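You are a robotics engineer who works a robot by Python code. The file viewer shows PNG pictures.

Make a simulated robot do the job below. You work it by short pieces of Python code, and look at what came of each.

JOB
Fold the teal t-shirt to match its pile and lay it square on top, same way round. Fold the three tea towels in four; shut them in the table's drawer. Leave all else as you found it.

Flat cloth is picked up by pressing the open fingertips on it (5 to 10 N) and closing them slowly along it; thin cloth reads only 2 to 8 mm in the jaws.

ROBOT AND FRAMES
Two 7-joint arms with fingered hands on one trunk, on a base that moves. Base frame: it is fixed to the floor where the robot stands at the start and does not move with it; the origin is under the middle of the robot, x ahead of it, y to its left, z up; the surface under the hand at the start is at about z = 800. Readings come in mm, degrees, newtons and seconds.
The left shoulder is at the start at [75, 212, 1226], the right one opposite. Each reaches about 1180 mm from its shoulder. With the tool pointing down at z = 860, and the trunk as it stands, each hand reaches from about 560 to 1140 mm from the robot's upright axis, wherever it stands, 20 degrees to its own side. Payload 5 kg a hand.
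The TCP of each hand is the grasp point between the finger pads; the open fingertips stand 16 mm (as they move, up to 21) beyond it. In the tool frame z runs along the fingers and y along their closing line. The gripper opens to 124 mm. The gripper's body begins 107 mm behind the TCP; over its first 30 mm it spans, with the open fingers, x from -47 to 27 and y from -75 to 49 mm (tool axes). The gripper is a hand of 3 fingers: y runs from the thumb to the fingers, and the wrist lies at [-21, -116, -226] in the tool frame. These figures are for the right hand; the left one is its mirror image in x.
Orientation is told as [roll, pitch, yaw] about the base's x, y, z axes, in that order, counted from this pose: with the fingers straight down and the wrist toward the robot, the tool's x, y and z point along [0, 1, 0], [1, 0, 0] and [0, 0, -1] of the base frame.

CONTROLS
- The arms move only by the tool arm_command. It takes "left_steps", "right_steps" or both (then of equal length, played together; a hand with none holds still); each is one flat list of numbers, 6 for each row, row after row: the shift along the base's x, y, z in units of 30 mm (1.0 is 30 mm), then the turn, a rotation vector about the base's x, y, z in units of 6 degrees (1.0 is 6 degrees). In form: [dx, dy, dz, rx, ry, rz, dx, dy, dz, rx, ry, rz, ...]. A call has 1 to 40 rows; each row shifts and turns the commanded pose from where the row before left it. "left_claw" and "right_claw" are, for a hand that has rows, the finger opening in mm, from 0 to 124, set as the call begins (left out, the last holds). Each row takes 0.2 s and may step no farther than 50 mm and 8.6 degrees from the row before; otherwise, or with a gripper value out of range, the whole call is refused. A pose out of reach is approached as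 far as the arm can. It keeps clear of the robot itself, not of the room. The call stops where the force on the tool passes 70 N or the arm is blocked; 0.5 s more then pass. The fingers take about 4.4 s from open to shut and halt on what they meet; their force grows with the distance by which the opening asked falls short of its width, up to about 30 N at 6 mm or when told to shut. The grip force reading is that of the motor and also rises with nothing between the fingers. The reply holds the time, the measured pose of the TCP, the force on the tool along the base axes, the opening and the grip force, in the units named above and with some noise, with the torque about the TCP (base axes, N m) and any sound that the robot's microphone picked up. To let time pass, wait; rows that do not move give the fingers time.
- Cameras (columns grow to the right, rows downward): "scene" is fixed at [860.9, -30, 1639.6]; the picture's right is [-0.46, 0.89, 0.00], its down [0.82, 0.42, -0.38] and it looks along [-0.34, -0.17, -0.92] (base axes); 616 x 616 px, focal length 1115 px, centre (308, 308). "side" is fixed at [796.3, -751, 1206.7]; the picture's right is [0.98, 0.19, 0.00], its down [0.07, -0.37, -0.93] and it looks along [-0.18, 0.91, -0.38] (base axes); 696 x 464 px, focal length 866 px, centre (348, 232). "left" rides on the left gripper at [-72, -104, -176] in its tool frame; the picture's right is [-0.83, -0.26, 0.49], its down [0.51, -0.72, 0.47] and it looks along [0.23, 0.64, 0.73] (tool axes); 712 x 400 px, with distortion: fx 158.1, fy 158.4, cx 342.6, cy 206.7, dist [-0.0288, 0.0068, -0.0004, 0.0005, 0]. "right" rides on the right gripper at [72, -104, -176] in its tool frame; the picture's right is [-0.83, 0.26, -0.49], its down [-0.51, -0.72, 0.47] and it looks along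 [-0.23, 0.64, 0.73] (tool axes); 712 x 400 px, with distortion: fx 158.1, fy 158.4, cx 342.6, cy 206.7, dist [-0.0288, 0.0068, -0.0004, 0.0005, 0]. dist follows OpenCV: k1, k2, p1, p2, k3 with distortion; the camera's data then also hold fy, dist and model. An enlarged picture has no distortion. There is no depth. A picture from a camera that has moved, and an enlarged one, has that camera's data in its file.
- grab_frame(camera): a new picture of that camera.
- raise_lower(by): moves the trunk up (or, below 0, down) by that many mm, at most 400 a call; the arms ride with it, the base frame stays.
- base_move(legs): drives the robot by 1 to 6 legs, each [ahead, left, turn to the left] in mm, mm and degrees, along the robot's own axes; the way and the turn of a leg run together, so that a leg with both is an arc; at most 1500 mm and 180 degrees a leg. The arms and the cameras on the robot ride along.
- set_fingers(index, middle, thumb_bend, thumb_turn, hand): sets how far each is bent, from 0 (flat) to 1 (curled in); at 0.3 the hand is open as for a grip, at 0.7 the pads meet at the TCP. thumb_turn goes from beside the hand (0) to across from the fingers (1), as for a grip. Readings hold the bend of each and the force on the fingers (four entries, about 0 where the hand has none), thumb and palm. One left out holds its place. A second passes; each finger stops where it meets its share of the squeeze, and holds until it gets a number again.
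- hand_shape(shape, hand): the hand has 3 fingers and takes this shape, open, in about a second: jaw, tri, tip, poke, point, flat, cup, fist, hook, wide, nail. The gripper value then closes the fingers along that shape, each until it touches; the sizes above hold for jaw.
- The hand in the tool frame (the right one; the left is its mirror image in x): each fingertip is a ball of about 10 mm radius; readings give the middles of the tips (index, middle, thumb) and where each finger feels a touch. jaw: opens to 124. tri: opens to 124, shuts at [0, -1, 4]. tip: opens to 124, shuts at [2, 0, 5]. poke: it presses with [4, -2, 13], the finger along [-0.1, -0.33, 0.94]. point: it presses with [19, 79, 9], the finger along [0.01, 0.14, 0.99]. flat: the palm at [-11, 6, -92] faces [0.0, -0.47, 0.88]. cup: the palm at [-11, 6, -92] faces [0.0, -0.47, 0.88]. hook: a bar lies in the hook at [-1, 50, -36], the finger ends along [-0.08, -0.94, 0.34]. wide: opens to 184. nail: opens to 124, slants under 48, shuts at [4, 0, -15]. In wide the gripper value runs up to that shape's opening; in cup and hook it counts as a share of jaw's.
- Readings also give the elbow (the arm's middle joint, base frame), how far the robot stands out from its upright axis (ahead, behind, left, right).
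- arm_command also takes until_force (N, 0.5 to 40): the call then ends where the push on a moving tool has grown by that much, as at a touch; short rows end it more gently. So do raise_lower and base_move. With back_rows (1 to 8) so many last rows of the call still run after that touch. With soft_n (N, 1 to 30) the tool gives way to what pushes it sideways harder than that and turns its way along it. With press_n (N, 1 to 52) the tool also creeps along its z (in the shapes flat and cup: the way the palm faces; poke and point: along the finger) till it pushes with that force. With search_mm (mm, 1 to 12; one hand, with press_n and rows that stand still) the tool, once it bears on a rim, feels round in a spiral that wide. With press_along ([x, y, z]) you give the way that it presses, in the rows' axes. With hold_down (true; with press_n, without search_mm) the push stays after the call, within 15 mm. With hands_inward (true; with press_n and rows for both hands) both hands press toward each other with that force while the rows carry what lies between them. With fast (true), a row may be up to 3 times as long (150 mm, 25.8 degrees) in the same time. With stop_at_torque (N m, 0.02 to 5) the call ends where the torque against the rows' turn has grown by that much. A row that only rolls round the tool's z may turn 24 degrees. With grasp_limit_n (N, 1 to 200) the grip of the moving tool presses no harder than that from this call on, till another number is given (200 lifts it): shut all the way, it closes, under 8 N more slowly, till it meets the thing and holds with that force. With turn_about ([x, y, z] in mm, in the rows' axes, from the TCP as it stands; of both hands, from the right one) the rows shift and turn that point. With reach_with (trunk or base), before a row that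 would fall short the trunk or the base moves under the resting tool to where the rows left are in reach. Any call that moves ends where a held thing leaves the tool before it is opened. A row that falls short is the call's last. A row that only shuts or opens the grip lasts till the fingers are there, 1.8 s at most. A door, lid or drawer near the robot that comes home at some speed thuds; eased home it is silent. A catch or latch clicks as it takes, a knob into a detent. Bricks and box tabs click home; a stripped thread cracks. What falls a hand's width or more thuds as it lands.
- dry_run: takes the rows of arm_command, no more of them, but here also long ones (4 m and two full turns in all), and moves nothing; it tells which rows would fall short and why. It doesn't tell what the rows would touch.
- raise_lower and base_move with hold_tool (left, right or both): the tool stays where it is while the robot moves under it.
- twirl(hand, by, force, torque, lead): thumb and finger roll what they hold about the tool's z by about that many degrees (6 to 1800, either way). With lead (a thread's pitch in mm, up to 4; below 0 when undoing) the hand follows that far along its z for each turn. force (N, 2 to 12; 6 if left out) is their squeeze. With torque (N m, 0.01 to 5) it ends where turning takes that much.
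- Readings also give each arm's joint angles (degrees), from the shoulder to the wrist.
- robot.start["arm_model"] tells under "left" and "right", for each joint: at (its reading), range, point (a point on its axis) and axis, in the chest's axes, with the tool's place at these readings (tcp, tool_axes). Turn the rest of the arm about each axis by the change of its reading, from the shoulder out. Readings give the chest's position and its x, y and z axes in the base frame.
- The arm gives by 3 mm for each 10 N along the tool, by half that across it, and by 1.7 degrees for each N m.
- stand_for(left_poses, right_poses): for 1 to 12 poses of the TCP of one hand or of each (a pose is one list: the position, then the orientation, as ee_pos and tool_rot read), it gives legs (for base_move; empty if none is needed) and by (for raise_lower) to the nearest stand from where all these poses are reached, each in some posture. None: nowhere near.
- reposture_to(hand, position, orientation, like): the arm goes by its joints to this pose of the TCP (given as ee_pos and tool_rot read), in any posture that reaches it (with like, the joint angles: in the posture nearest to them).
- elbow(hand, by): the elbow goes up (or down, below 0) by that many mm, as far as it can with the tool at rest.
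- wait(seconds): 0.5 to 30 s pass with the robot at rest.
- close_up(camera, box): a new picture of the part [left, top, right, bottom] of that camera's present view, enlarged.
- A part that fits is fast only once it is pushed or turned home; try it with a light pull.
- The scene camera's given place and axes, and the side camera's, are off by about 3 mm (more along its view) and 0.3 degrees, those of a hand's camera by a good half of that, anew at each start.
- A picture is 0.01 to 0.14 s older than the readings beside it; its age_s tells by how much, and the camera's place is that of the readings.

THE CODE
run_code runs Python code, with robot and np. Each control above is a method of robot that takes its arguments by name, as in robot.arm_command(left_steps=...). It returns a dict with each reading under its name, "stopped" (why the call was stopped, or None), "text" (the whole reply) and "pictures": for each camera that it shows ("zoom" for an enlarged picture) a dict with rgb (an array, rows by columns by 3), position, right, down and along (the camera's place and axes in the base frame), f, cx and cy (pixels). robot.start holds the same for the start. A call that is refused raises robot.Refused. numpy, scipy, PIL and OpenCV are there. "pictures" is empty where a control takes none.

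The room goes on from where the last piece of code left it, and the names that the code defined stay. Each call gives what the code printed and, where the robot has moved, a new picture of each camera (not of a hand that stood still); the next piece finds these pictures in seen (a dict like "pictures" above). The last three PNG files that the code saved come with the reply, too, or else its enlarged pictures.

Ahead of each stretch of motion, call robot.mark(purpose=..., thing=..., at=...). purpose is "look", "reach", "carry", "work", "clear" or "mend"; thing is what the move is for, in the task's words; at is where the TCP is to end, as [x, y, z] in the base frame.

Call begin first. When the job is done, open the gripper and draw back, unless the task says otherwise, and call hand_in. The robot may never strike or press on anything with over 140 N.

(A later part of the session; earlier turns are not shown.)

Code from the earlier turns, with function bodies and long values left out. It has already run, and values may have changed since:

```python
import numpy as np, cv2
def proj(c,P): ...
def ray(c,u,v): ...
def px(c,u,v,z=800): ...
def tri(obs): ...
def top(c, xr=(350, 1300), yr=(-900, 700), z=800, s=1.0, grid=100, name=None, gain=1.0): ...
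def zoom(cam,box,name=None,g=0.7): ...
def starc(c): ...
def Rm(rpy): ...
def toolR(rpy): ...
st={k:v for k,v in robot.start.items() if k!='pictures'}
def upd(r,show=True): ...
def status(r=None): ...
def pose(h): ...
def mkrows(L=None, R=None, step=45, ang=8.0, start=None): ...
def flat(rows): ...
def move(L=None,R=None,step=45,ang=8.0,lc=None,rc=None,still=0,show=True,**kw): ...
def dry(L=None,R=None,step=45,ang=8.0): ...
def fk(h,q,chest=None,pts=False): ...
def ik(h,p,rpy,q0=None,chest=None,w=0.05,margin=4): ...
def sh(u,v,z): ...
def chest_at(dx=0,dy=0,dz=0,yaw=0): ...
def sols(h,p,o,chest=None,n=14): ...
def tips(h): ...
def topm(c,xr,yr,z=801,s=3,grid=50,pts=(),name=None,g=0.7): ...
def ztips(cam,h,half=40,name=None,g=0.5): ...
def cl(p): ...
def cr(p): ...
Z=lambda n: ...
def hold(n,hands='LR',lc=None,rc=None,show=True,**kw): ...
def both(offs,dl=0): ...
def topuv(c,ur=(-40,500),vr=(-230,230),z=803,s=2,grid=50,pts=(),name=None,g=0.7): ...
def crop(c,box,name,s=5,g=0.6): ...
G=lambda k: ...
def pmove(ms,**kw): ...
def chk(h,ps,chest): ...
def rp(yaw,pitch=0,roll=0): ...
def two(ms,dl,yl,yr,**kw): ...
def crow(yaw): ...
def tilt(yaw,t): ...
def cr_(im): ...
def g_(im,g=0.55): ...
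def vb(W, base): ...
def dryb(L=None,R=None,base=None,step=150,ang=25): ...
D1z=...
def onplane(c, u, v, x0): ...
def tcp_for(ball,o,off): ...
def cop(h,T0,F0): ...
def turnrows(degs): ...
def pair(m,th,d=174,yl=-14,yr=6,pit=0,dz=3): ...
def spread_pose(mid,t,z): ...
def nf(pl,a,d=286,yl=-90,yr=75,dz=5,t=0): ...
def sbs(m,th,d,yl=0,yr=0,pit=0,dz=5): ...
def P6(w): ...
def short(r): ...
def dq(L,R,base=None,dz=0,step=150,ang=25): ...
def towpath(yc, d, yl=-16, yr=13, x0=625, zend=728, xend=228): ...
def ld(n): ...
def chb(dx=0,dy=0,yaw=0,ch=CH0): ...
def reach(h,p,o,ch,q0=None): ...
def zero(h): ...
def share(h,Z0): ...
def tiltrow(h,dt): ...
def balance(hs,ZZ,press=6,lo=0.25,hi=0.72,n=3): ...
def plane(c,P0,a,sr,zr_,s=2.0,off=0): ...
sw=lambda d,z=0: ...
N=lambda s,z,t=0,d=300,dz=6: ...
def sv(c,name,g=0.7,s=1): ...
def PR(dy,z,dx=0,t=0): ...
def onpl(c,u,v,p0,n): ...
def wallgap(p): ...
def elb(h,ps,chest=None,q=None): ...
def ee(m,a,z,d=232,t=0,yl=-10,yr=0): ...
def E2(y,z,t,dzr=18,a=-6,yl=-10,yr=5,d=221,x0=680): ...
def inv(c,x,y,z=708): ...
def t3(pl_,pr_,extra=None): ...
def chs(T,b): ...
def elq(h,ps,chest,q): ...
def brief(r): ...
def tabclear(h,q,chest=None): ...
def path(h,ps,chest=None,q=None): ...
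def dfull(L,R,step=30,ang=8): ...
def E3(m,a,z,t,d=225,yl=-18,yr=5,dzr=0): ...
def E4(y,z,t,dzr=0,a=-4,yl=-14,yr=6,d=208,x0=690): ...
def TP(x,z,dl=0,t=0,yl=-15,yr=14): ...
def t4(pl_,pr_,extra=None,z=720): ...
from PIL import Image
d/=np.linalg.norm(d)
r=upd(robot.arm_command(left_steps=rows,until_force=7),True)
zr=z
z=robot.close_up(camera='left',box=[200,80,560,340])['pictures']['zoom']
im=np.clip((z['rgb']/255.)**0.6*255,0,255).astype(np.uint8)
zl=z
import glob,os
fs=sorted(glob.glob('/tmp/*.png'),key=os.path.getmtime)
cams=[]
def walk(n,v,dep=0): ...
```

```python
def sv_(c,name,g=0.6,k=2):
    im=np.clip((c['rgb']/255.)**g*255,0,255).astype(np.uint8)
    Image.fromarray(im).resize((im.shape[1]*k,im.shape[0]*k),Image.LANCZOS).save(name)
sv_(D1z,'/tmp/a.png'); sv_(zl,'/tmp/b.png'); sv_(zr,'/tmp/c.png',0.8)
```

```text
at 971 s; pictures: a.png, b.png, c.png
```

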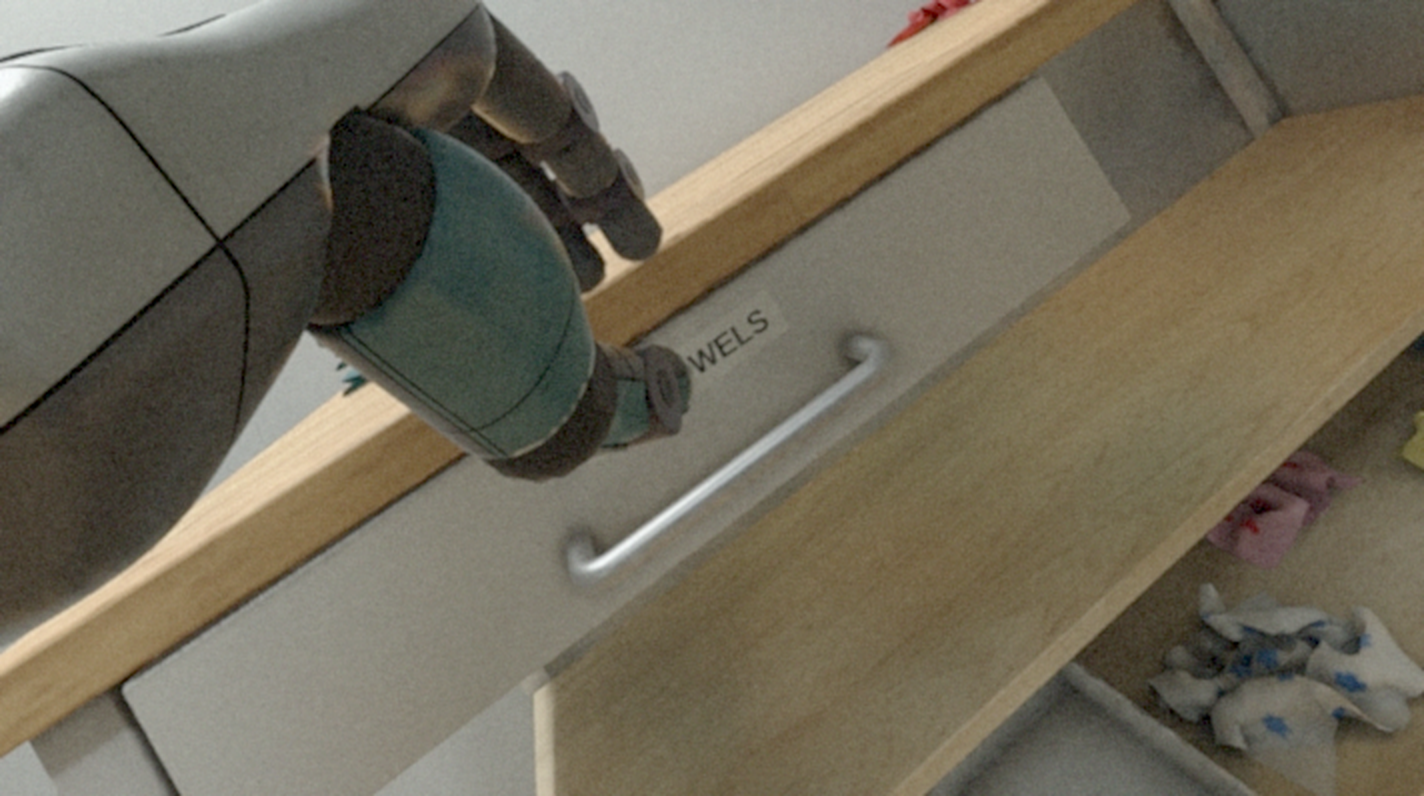

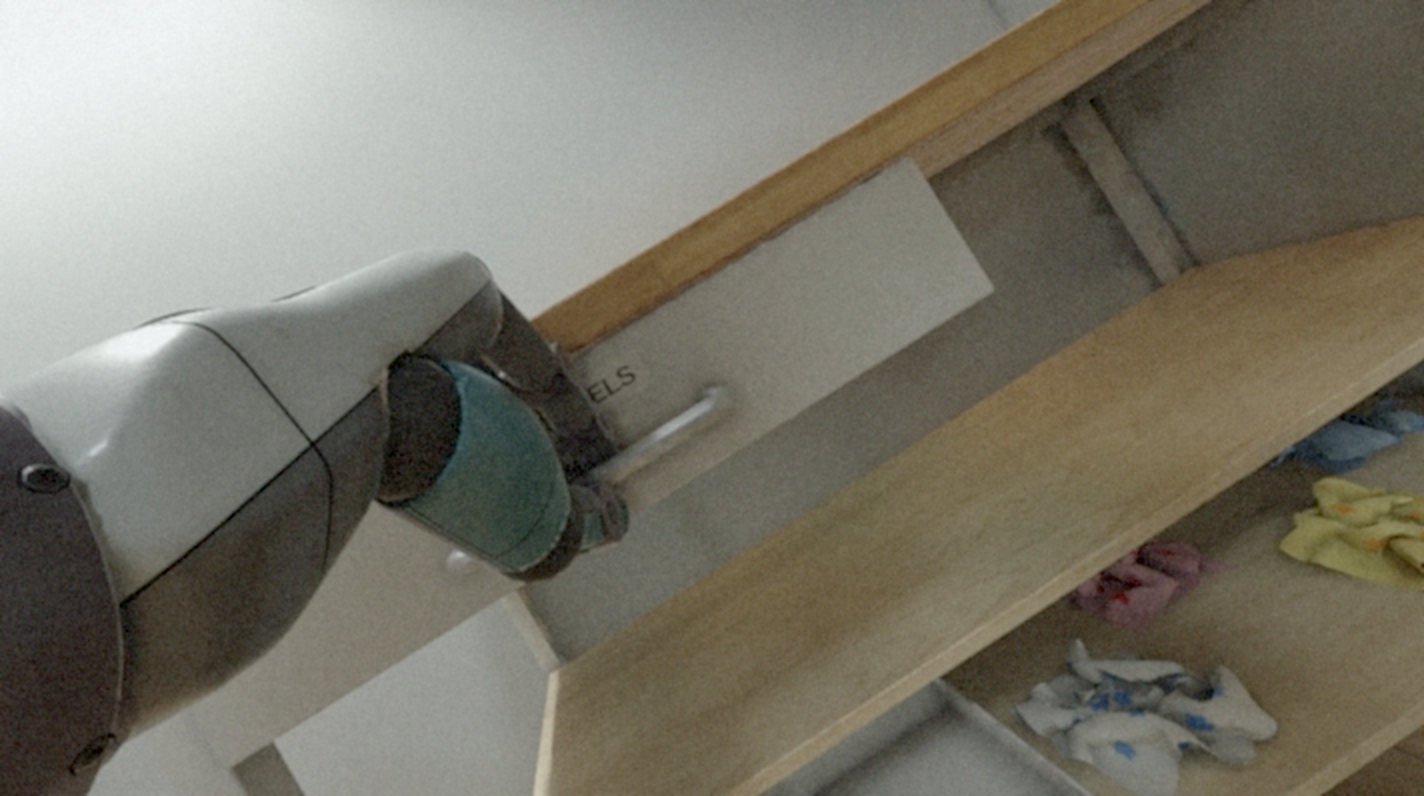

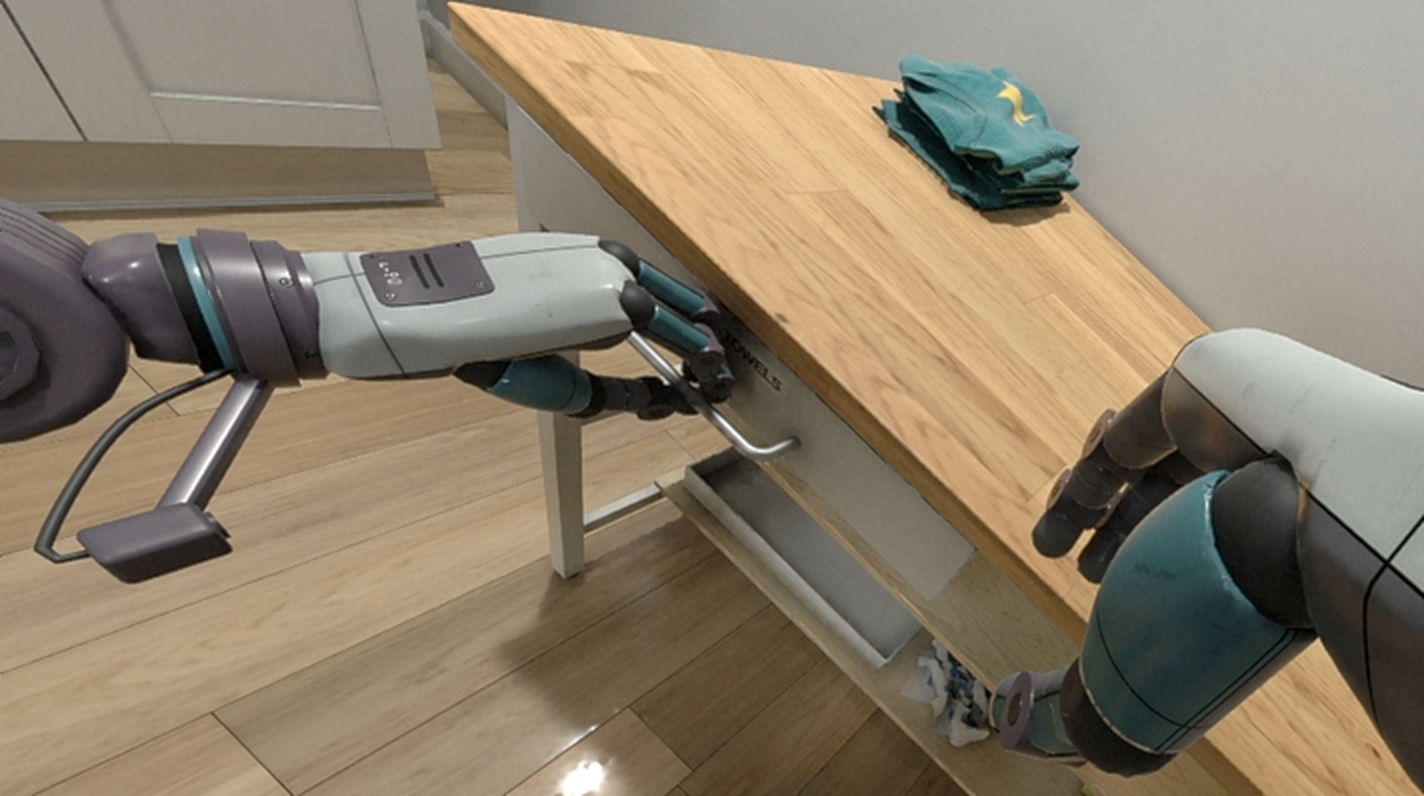

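```python
h_=lambda u,v:((u+0.5)/2-0.5,(v+0.5)/2-0.5)
for nm_,(a_,b_,c_) in {'lowR':((1130,217),(993,289),(928,601)),'upR':((1041,77),(907,155),(977,549)),'handleR':((860,347),(712,396),(793,443))}.items():
    Pn=tri([(zl,*h_(*b_)),(zr,*h_(*c_))]); Po=tri([(D1z,*h_(*a_)),(zr,*h_(*c_))]); P3=tri([(D1z,*h_(*a_)),(zl,*h_(*b_))])
    print(nm_,Pn,Po,P3,'proj in old',(proj(D1z,Pn[0])+0.5)*2-0.5,a_, 'if 5mm further in',(proj(D1z,Pn[0]+5*d)+0.5)*2-0.5)
```

```text
lowR (array([401.9, -74.5, 689.3]), [2.8, 2.8]) (array([404.8, -73.6, 687.2]), [1.3, 1.3]) (array([397.7, -70.7, 689. ]), [2.1, 2.1]) proj in old [1131.01871296  211.24058632] (1130, 217) if 5mm further in [1122.25301173  211.73355363]
upR (array([403.3, -76.1, 772.4]), [1.9, 1.9]) (array([407.9, -75.7, 767.6]), [1.4, 1.4]) (array([391. , -62.7, 770. ]), [2.0, 2.0]) proj in old [1040.465534     65.44208728] (1041, 77) if 5mm further in [1033.09652982   68.02000201]
handleR (array([414.4,  80.2, 717.8]), [2.0, 2.0]) (array([415.9,  81.6, 714.5]), [2.5, 2.5]) (array([405.4,  82.9, 717.1]), [1.5, 1.5]) proj in old [854.40370096 337.30864673] (860, 347) if 5mm further in [849.15928734 335.83597233]
at 971 s; pictures: none, as the robot has not moved
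```

```python
rows=[]
for s in [1.5,1.5,1.0,0,0]:
    rows+=list(d*s/30)+[0,0,0]
r=upd(robot.arm_command(left_steps=rows,until_force=6),True)
print([l for l in r['text'].split('\n') if 'sound' in l or 'stop' in l or 'heard' in l or 'touch' in l])
zr_b=robot.close_up(camera='right',box=[130,70,370,290])['pictures']['zoom']
def shift(a,b,box):
    x0,y0,x1,y1=box
    A_=cv2.cvtColor(a['rgb'],cv2.COLOR_RGB2GRAY).astype(np.float32); B_=cv2.cvtColor(b['rgb'],cv2.COLOR_RGB2GRAY).astype(np.float32)
    w_=np.eye(2,3,dtype=np.float32)
    cc,w_=cv2.findTransformECC(A_[y0:y1,x0:x1],B_[y0:y1,x0:x1],w_,cv2.MOTION_TRANSLATION)
    return np.round(w_[:,2],2),round(cc,3)
print('handle',shift(zr,zr_b,(372,210,410,236)),'table',shift(zr,zr_b,(430,20,560,120)),'hand',shift(zr,zr_b,(170,112,260,165)))
print('1 mm in =',proj(zr,np.array([414.4,80.2,717.8])+d)-proj(zr,np.array([414.4,80.2,717.8])))
```

```text
t 972.3 stopped: stopped in row 4 (left hand): the force on the tool changed by as much as was asked; the commanded pose now lies on the row's line, as far along as the tool got
  L [393.4, 152.0, 708.2] [-0.1, -50.0, -20.2] F [-2.2, 0.9, 0.1] open 4.1 grip 15.2 ff [3.4, 0.0, 0.0, 0.0, 10.1, 0.0] q [-10, 45, -33, 96, -117, -35, 152]
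  R [289.4, -109.4, 904.6] [0.0, -7.9, 14.1] F [-0.6, -0.6, 0.5] open 50.0 grip 0.1 ff [0.0, 0.0, 0.1, 0.0, 0.1, 0.1] q [41, 42, -80, 139, -1, -82, 68]
['left_touch: [[-9.2, 0.6, -2.6], -, [-0.9, -5.4, -7.5]]', 'stops so far: 1', "stopped in row 4 (left hand): the force on the tool changed by as much as was asked; the commanded pose now lies on the row's line, as far along as the tool got"]
handle (array([-0.15, -0.34], dtype=float32), 0.978) table (array([ 0.05, -0.57], dtype=float32), 0.999) hand (array([0.16, 2.92], dtype=float32), 0.991)
1 mm in = [ 0.53627003 -0.24992773]
at 972 s; pictures: scene, left, side, 1424_zoom.png
```

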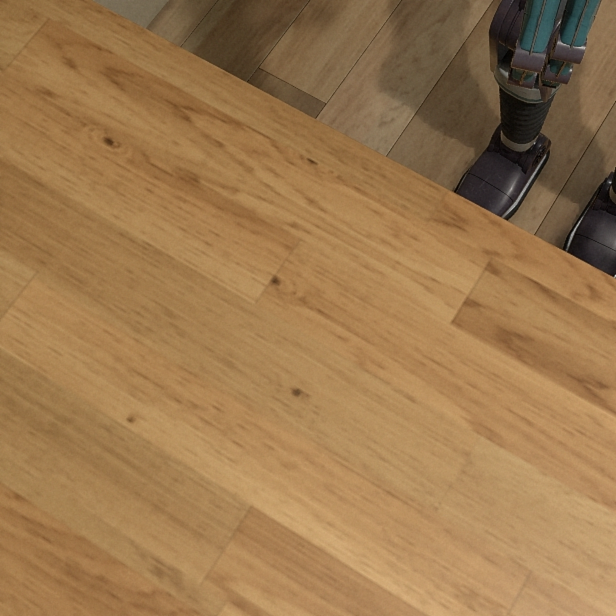

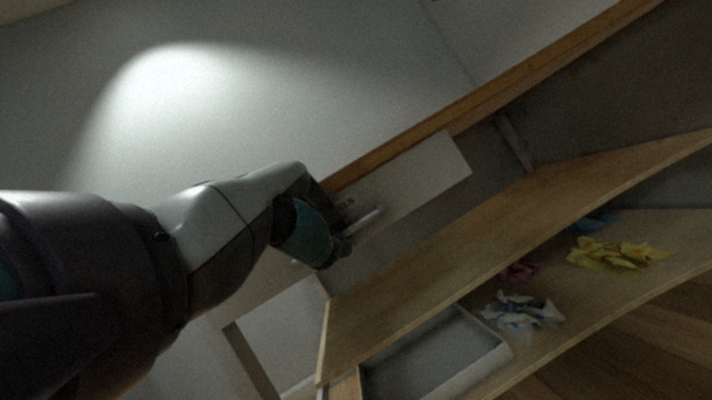

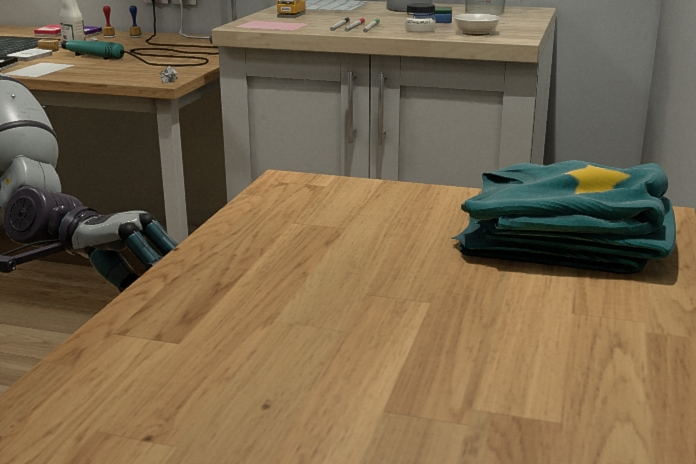

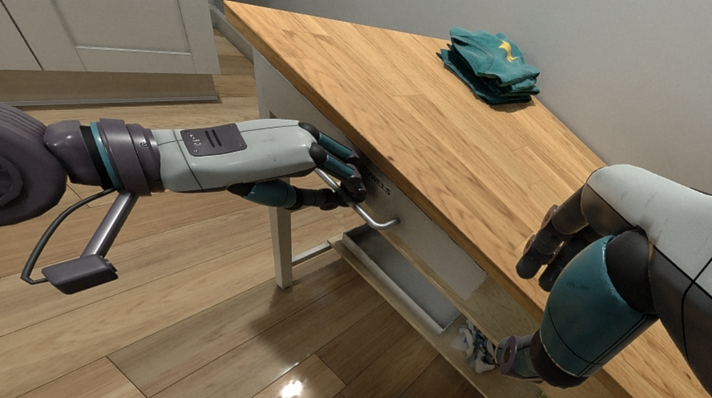

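```python
p,o=pose('left')
zt=np.array([0.72,-0.262,-0.643])
w1=p-55*zt; w2=np.array([285,178,790.])
print(w1)
robot.mark(purpose='clear',thing='drawer',at=[285,178,790])
r=hold(5,'L',lc=32,grasp_limit_n=200)
print(tips('left'))
if abs(st['left_opening']-32)<5 and max(st['left_finger forces'])<3:
    rows=[]
    for s in [8,12,16,19]: rows+=list(-zt*s/30)+[0,0,0]
    dv=w2-w1
    for f_ in [0.28,0.3,0.26,0.16]: rows+=list(dv*f_/30)+[0,0,0]
    r=upd(robot.arm_command(left_steps=rows),True)
```

```text
[353.8   166.41  743.565]
t 974.8 stopped: None
  L [382.1, 152.4, 708.0] [-0.2, -50.7, -19.7] F [-30.5, 3.5, -9.8] open 30.8 grip 0.1 ff [0.1, 30.1, 0.1, 0.0, 0.1, 0.1] q [-11, 45, -33, 97, -118, -36, 152]
  R [287.7, -109.3, 906.5] [-0.1, -8.2, 14.1] F [-0.5, -0.6, 0.5] open 50.0 grip 0.0 ff [0.0, 0.0, 0.1, 0.0, 0.1, 0.0] q [41, 42, -80, 139, -1, -82, 68]
  >> ['stops so far: 1']
[[398.9644733  137.52531053 724.88677451]
 [405.97073938 160.71990373 722.78604083]
 [369.14817973 157.12806705 684.52329381]]
at 975 s; pictures: scene, left, side
```

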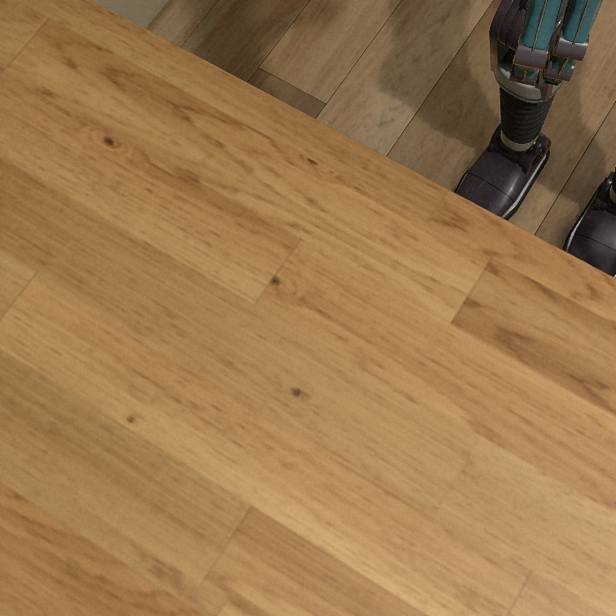

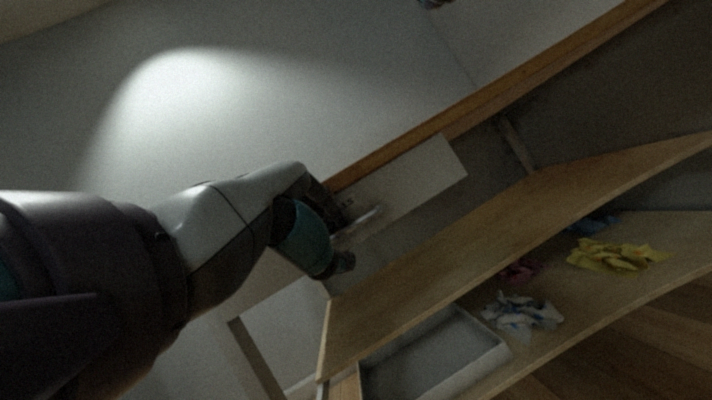

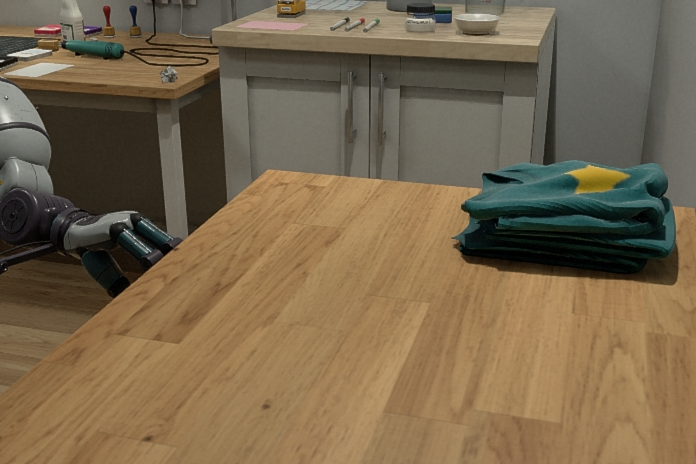

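```python
rows=[]
for s in [8,12,16,19]: rows+=list(-zt*s/30)+[0,0,0]
dv=w2-w1
for f_ in [0.28,0.3,0.26,0.16]: rows+=list(dv*f_/30)+[0,0,0]
r=upd(robot.arm_command(left_steps=rows),True)
zr_c=robot.close_up(camera='right',box=[130,70,370,290])['pictures']['zoom']
print('handle',shift(zr,zr_c,(372,210,410,236)),'table',shift(zr,zr_c,(430,20,560,120)))
zl_c=robot.close_up(camera='left',box=[200,100,560,380])['pictures']['zoom']
zs_c=robot.close_up(camera='side',box=[430,130,696,300])['pictures']['zoom']
sv_(zr_c,'/tmp/a.png',0.8); sv_(zl_c,'/tmp/b.png',0.6); sv_(zs_c,'/tmp/c.png',0.8,1)
```

```text
t 976.9 stopped: None
  L [287.0, 177.5, 793.1] [0.1, -49.9, -20.2] F [-0.1, -0.5, 0.9] open 32.1 grip 0.1 ff [0.0, 0.0, 0.1, 0.1, 0.0, 0.0] q [-30, 54, -24, 114, -111, -40, 144]
  R [288.7, -109.7, 904.3] [0.0, -7.9, 14.1] F [-0.6, -0.6, 0.2] open 50.0 grip 0.1 ff [0.0, 0.0, 0.1, 0.1, 0.1, 0.1] q [41, 42, -80, 139, -1, -82, 68]
handle (array([ 0.22, -0.63], dtype=float32), 0.964) table (array([ 0.22, -0.56], dtype=float32), 0.997)
at 977 s; pictures: scene, left, side, a.png, b.png, c.png
```

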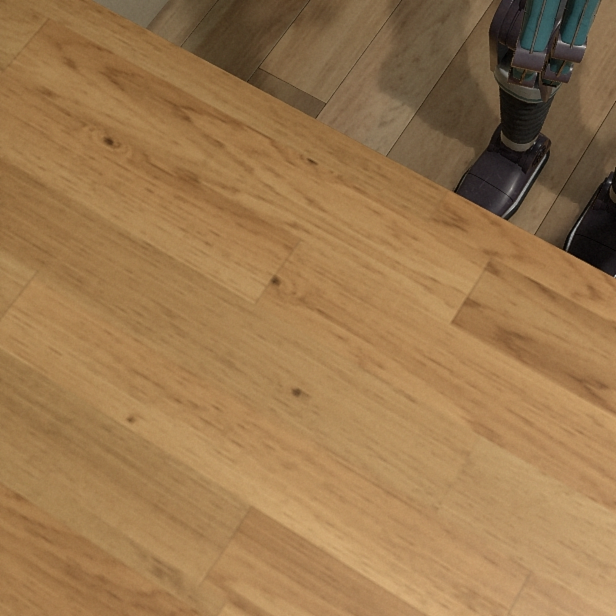

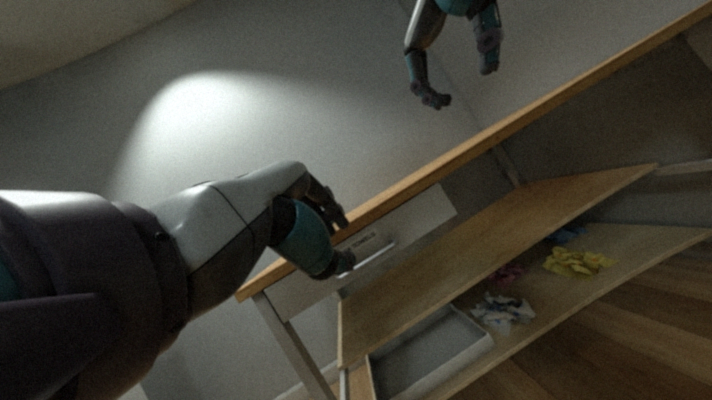

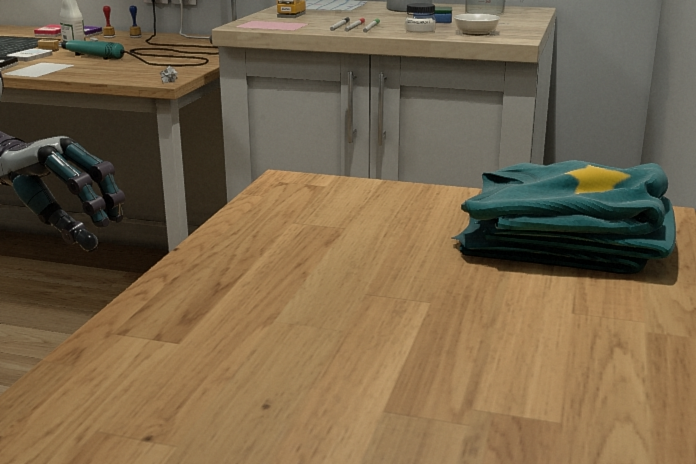

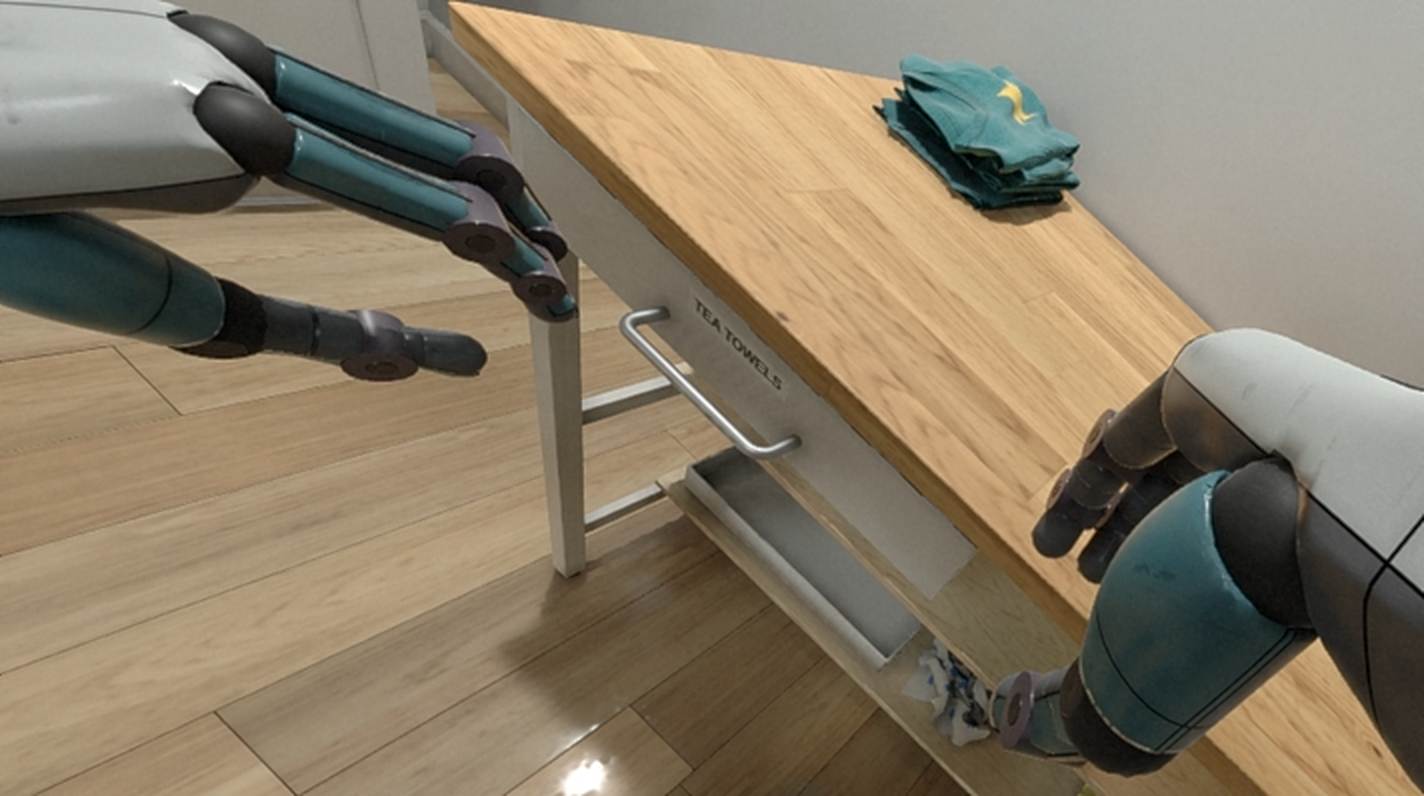

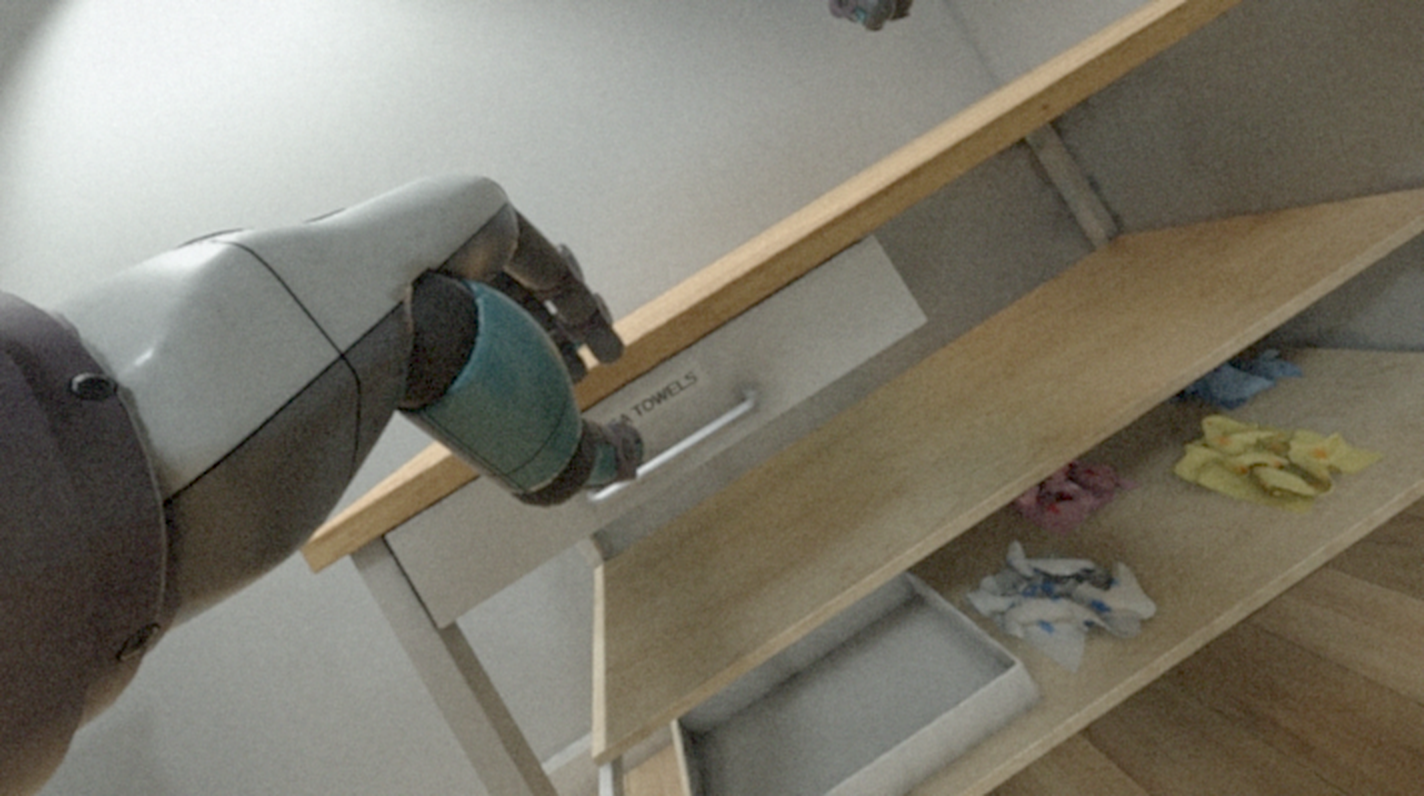

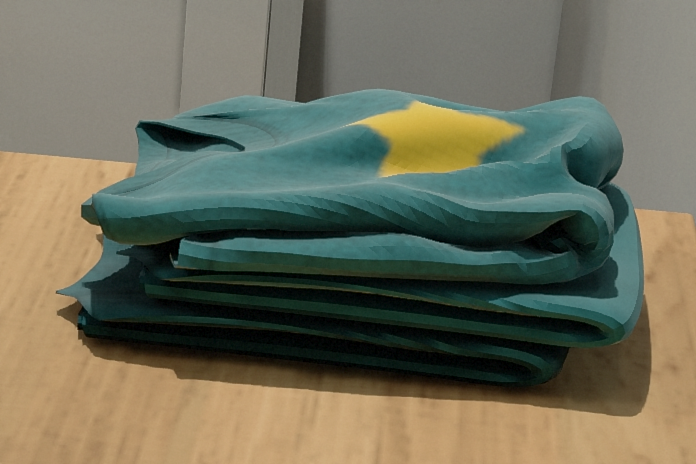

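Request:
hand_in()

```text
Handed in.
```

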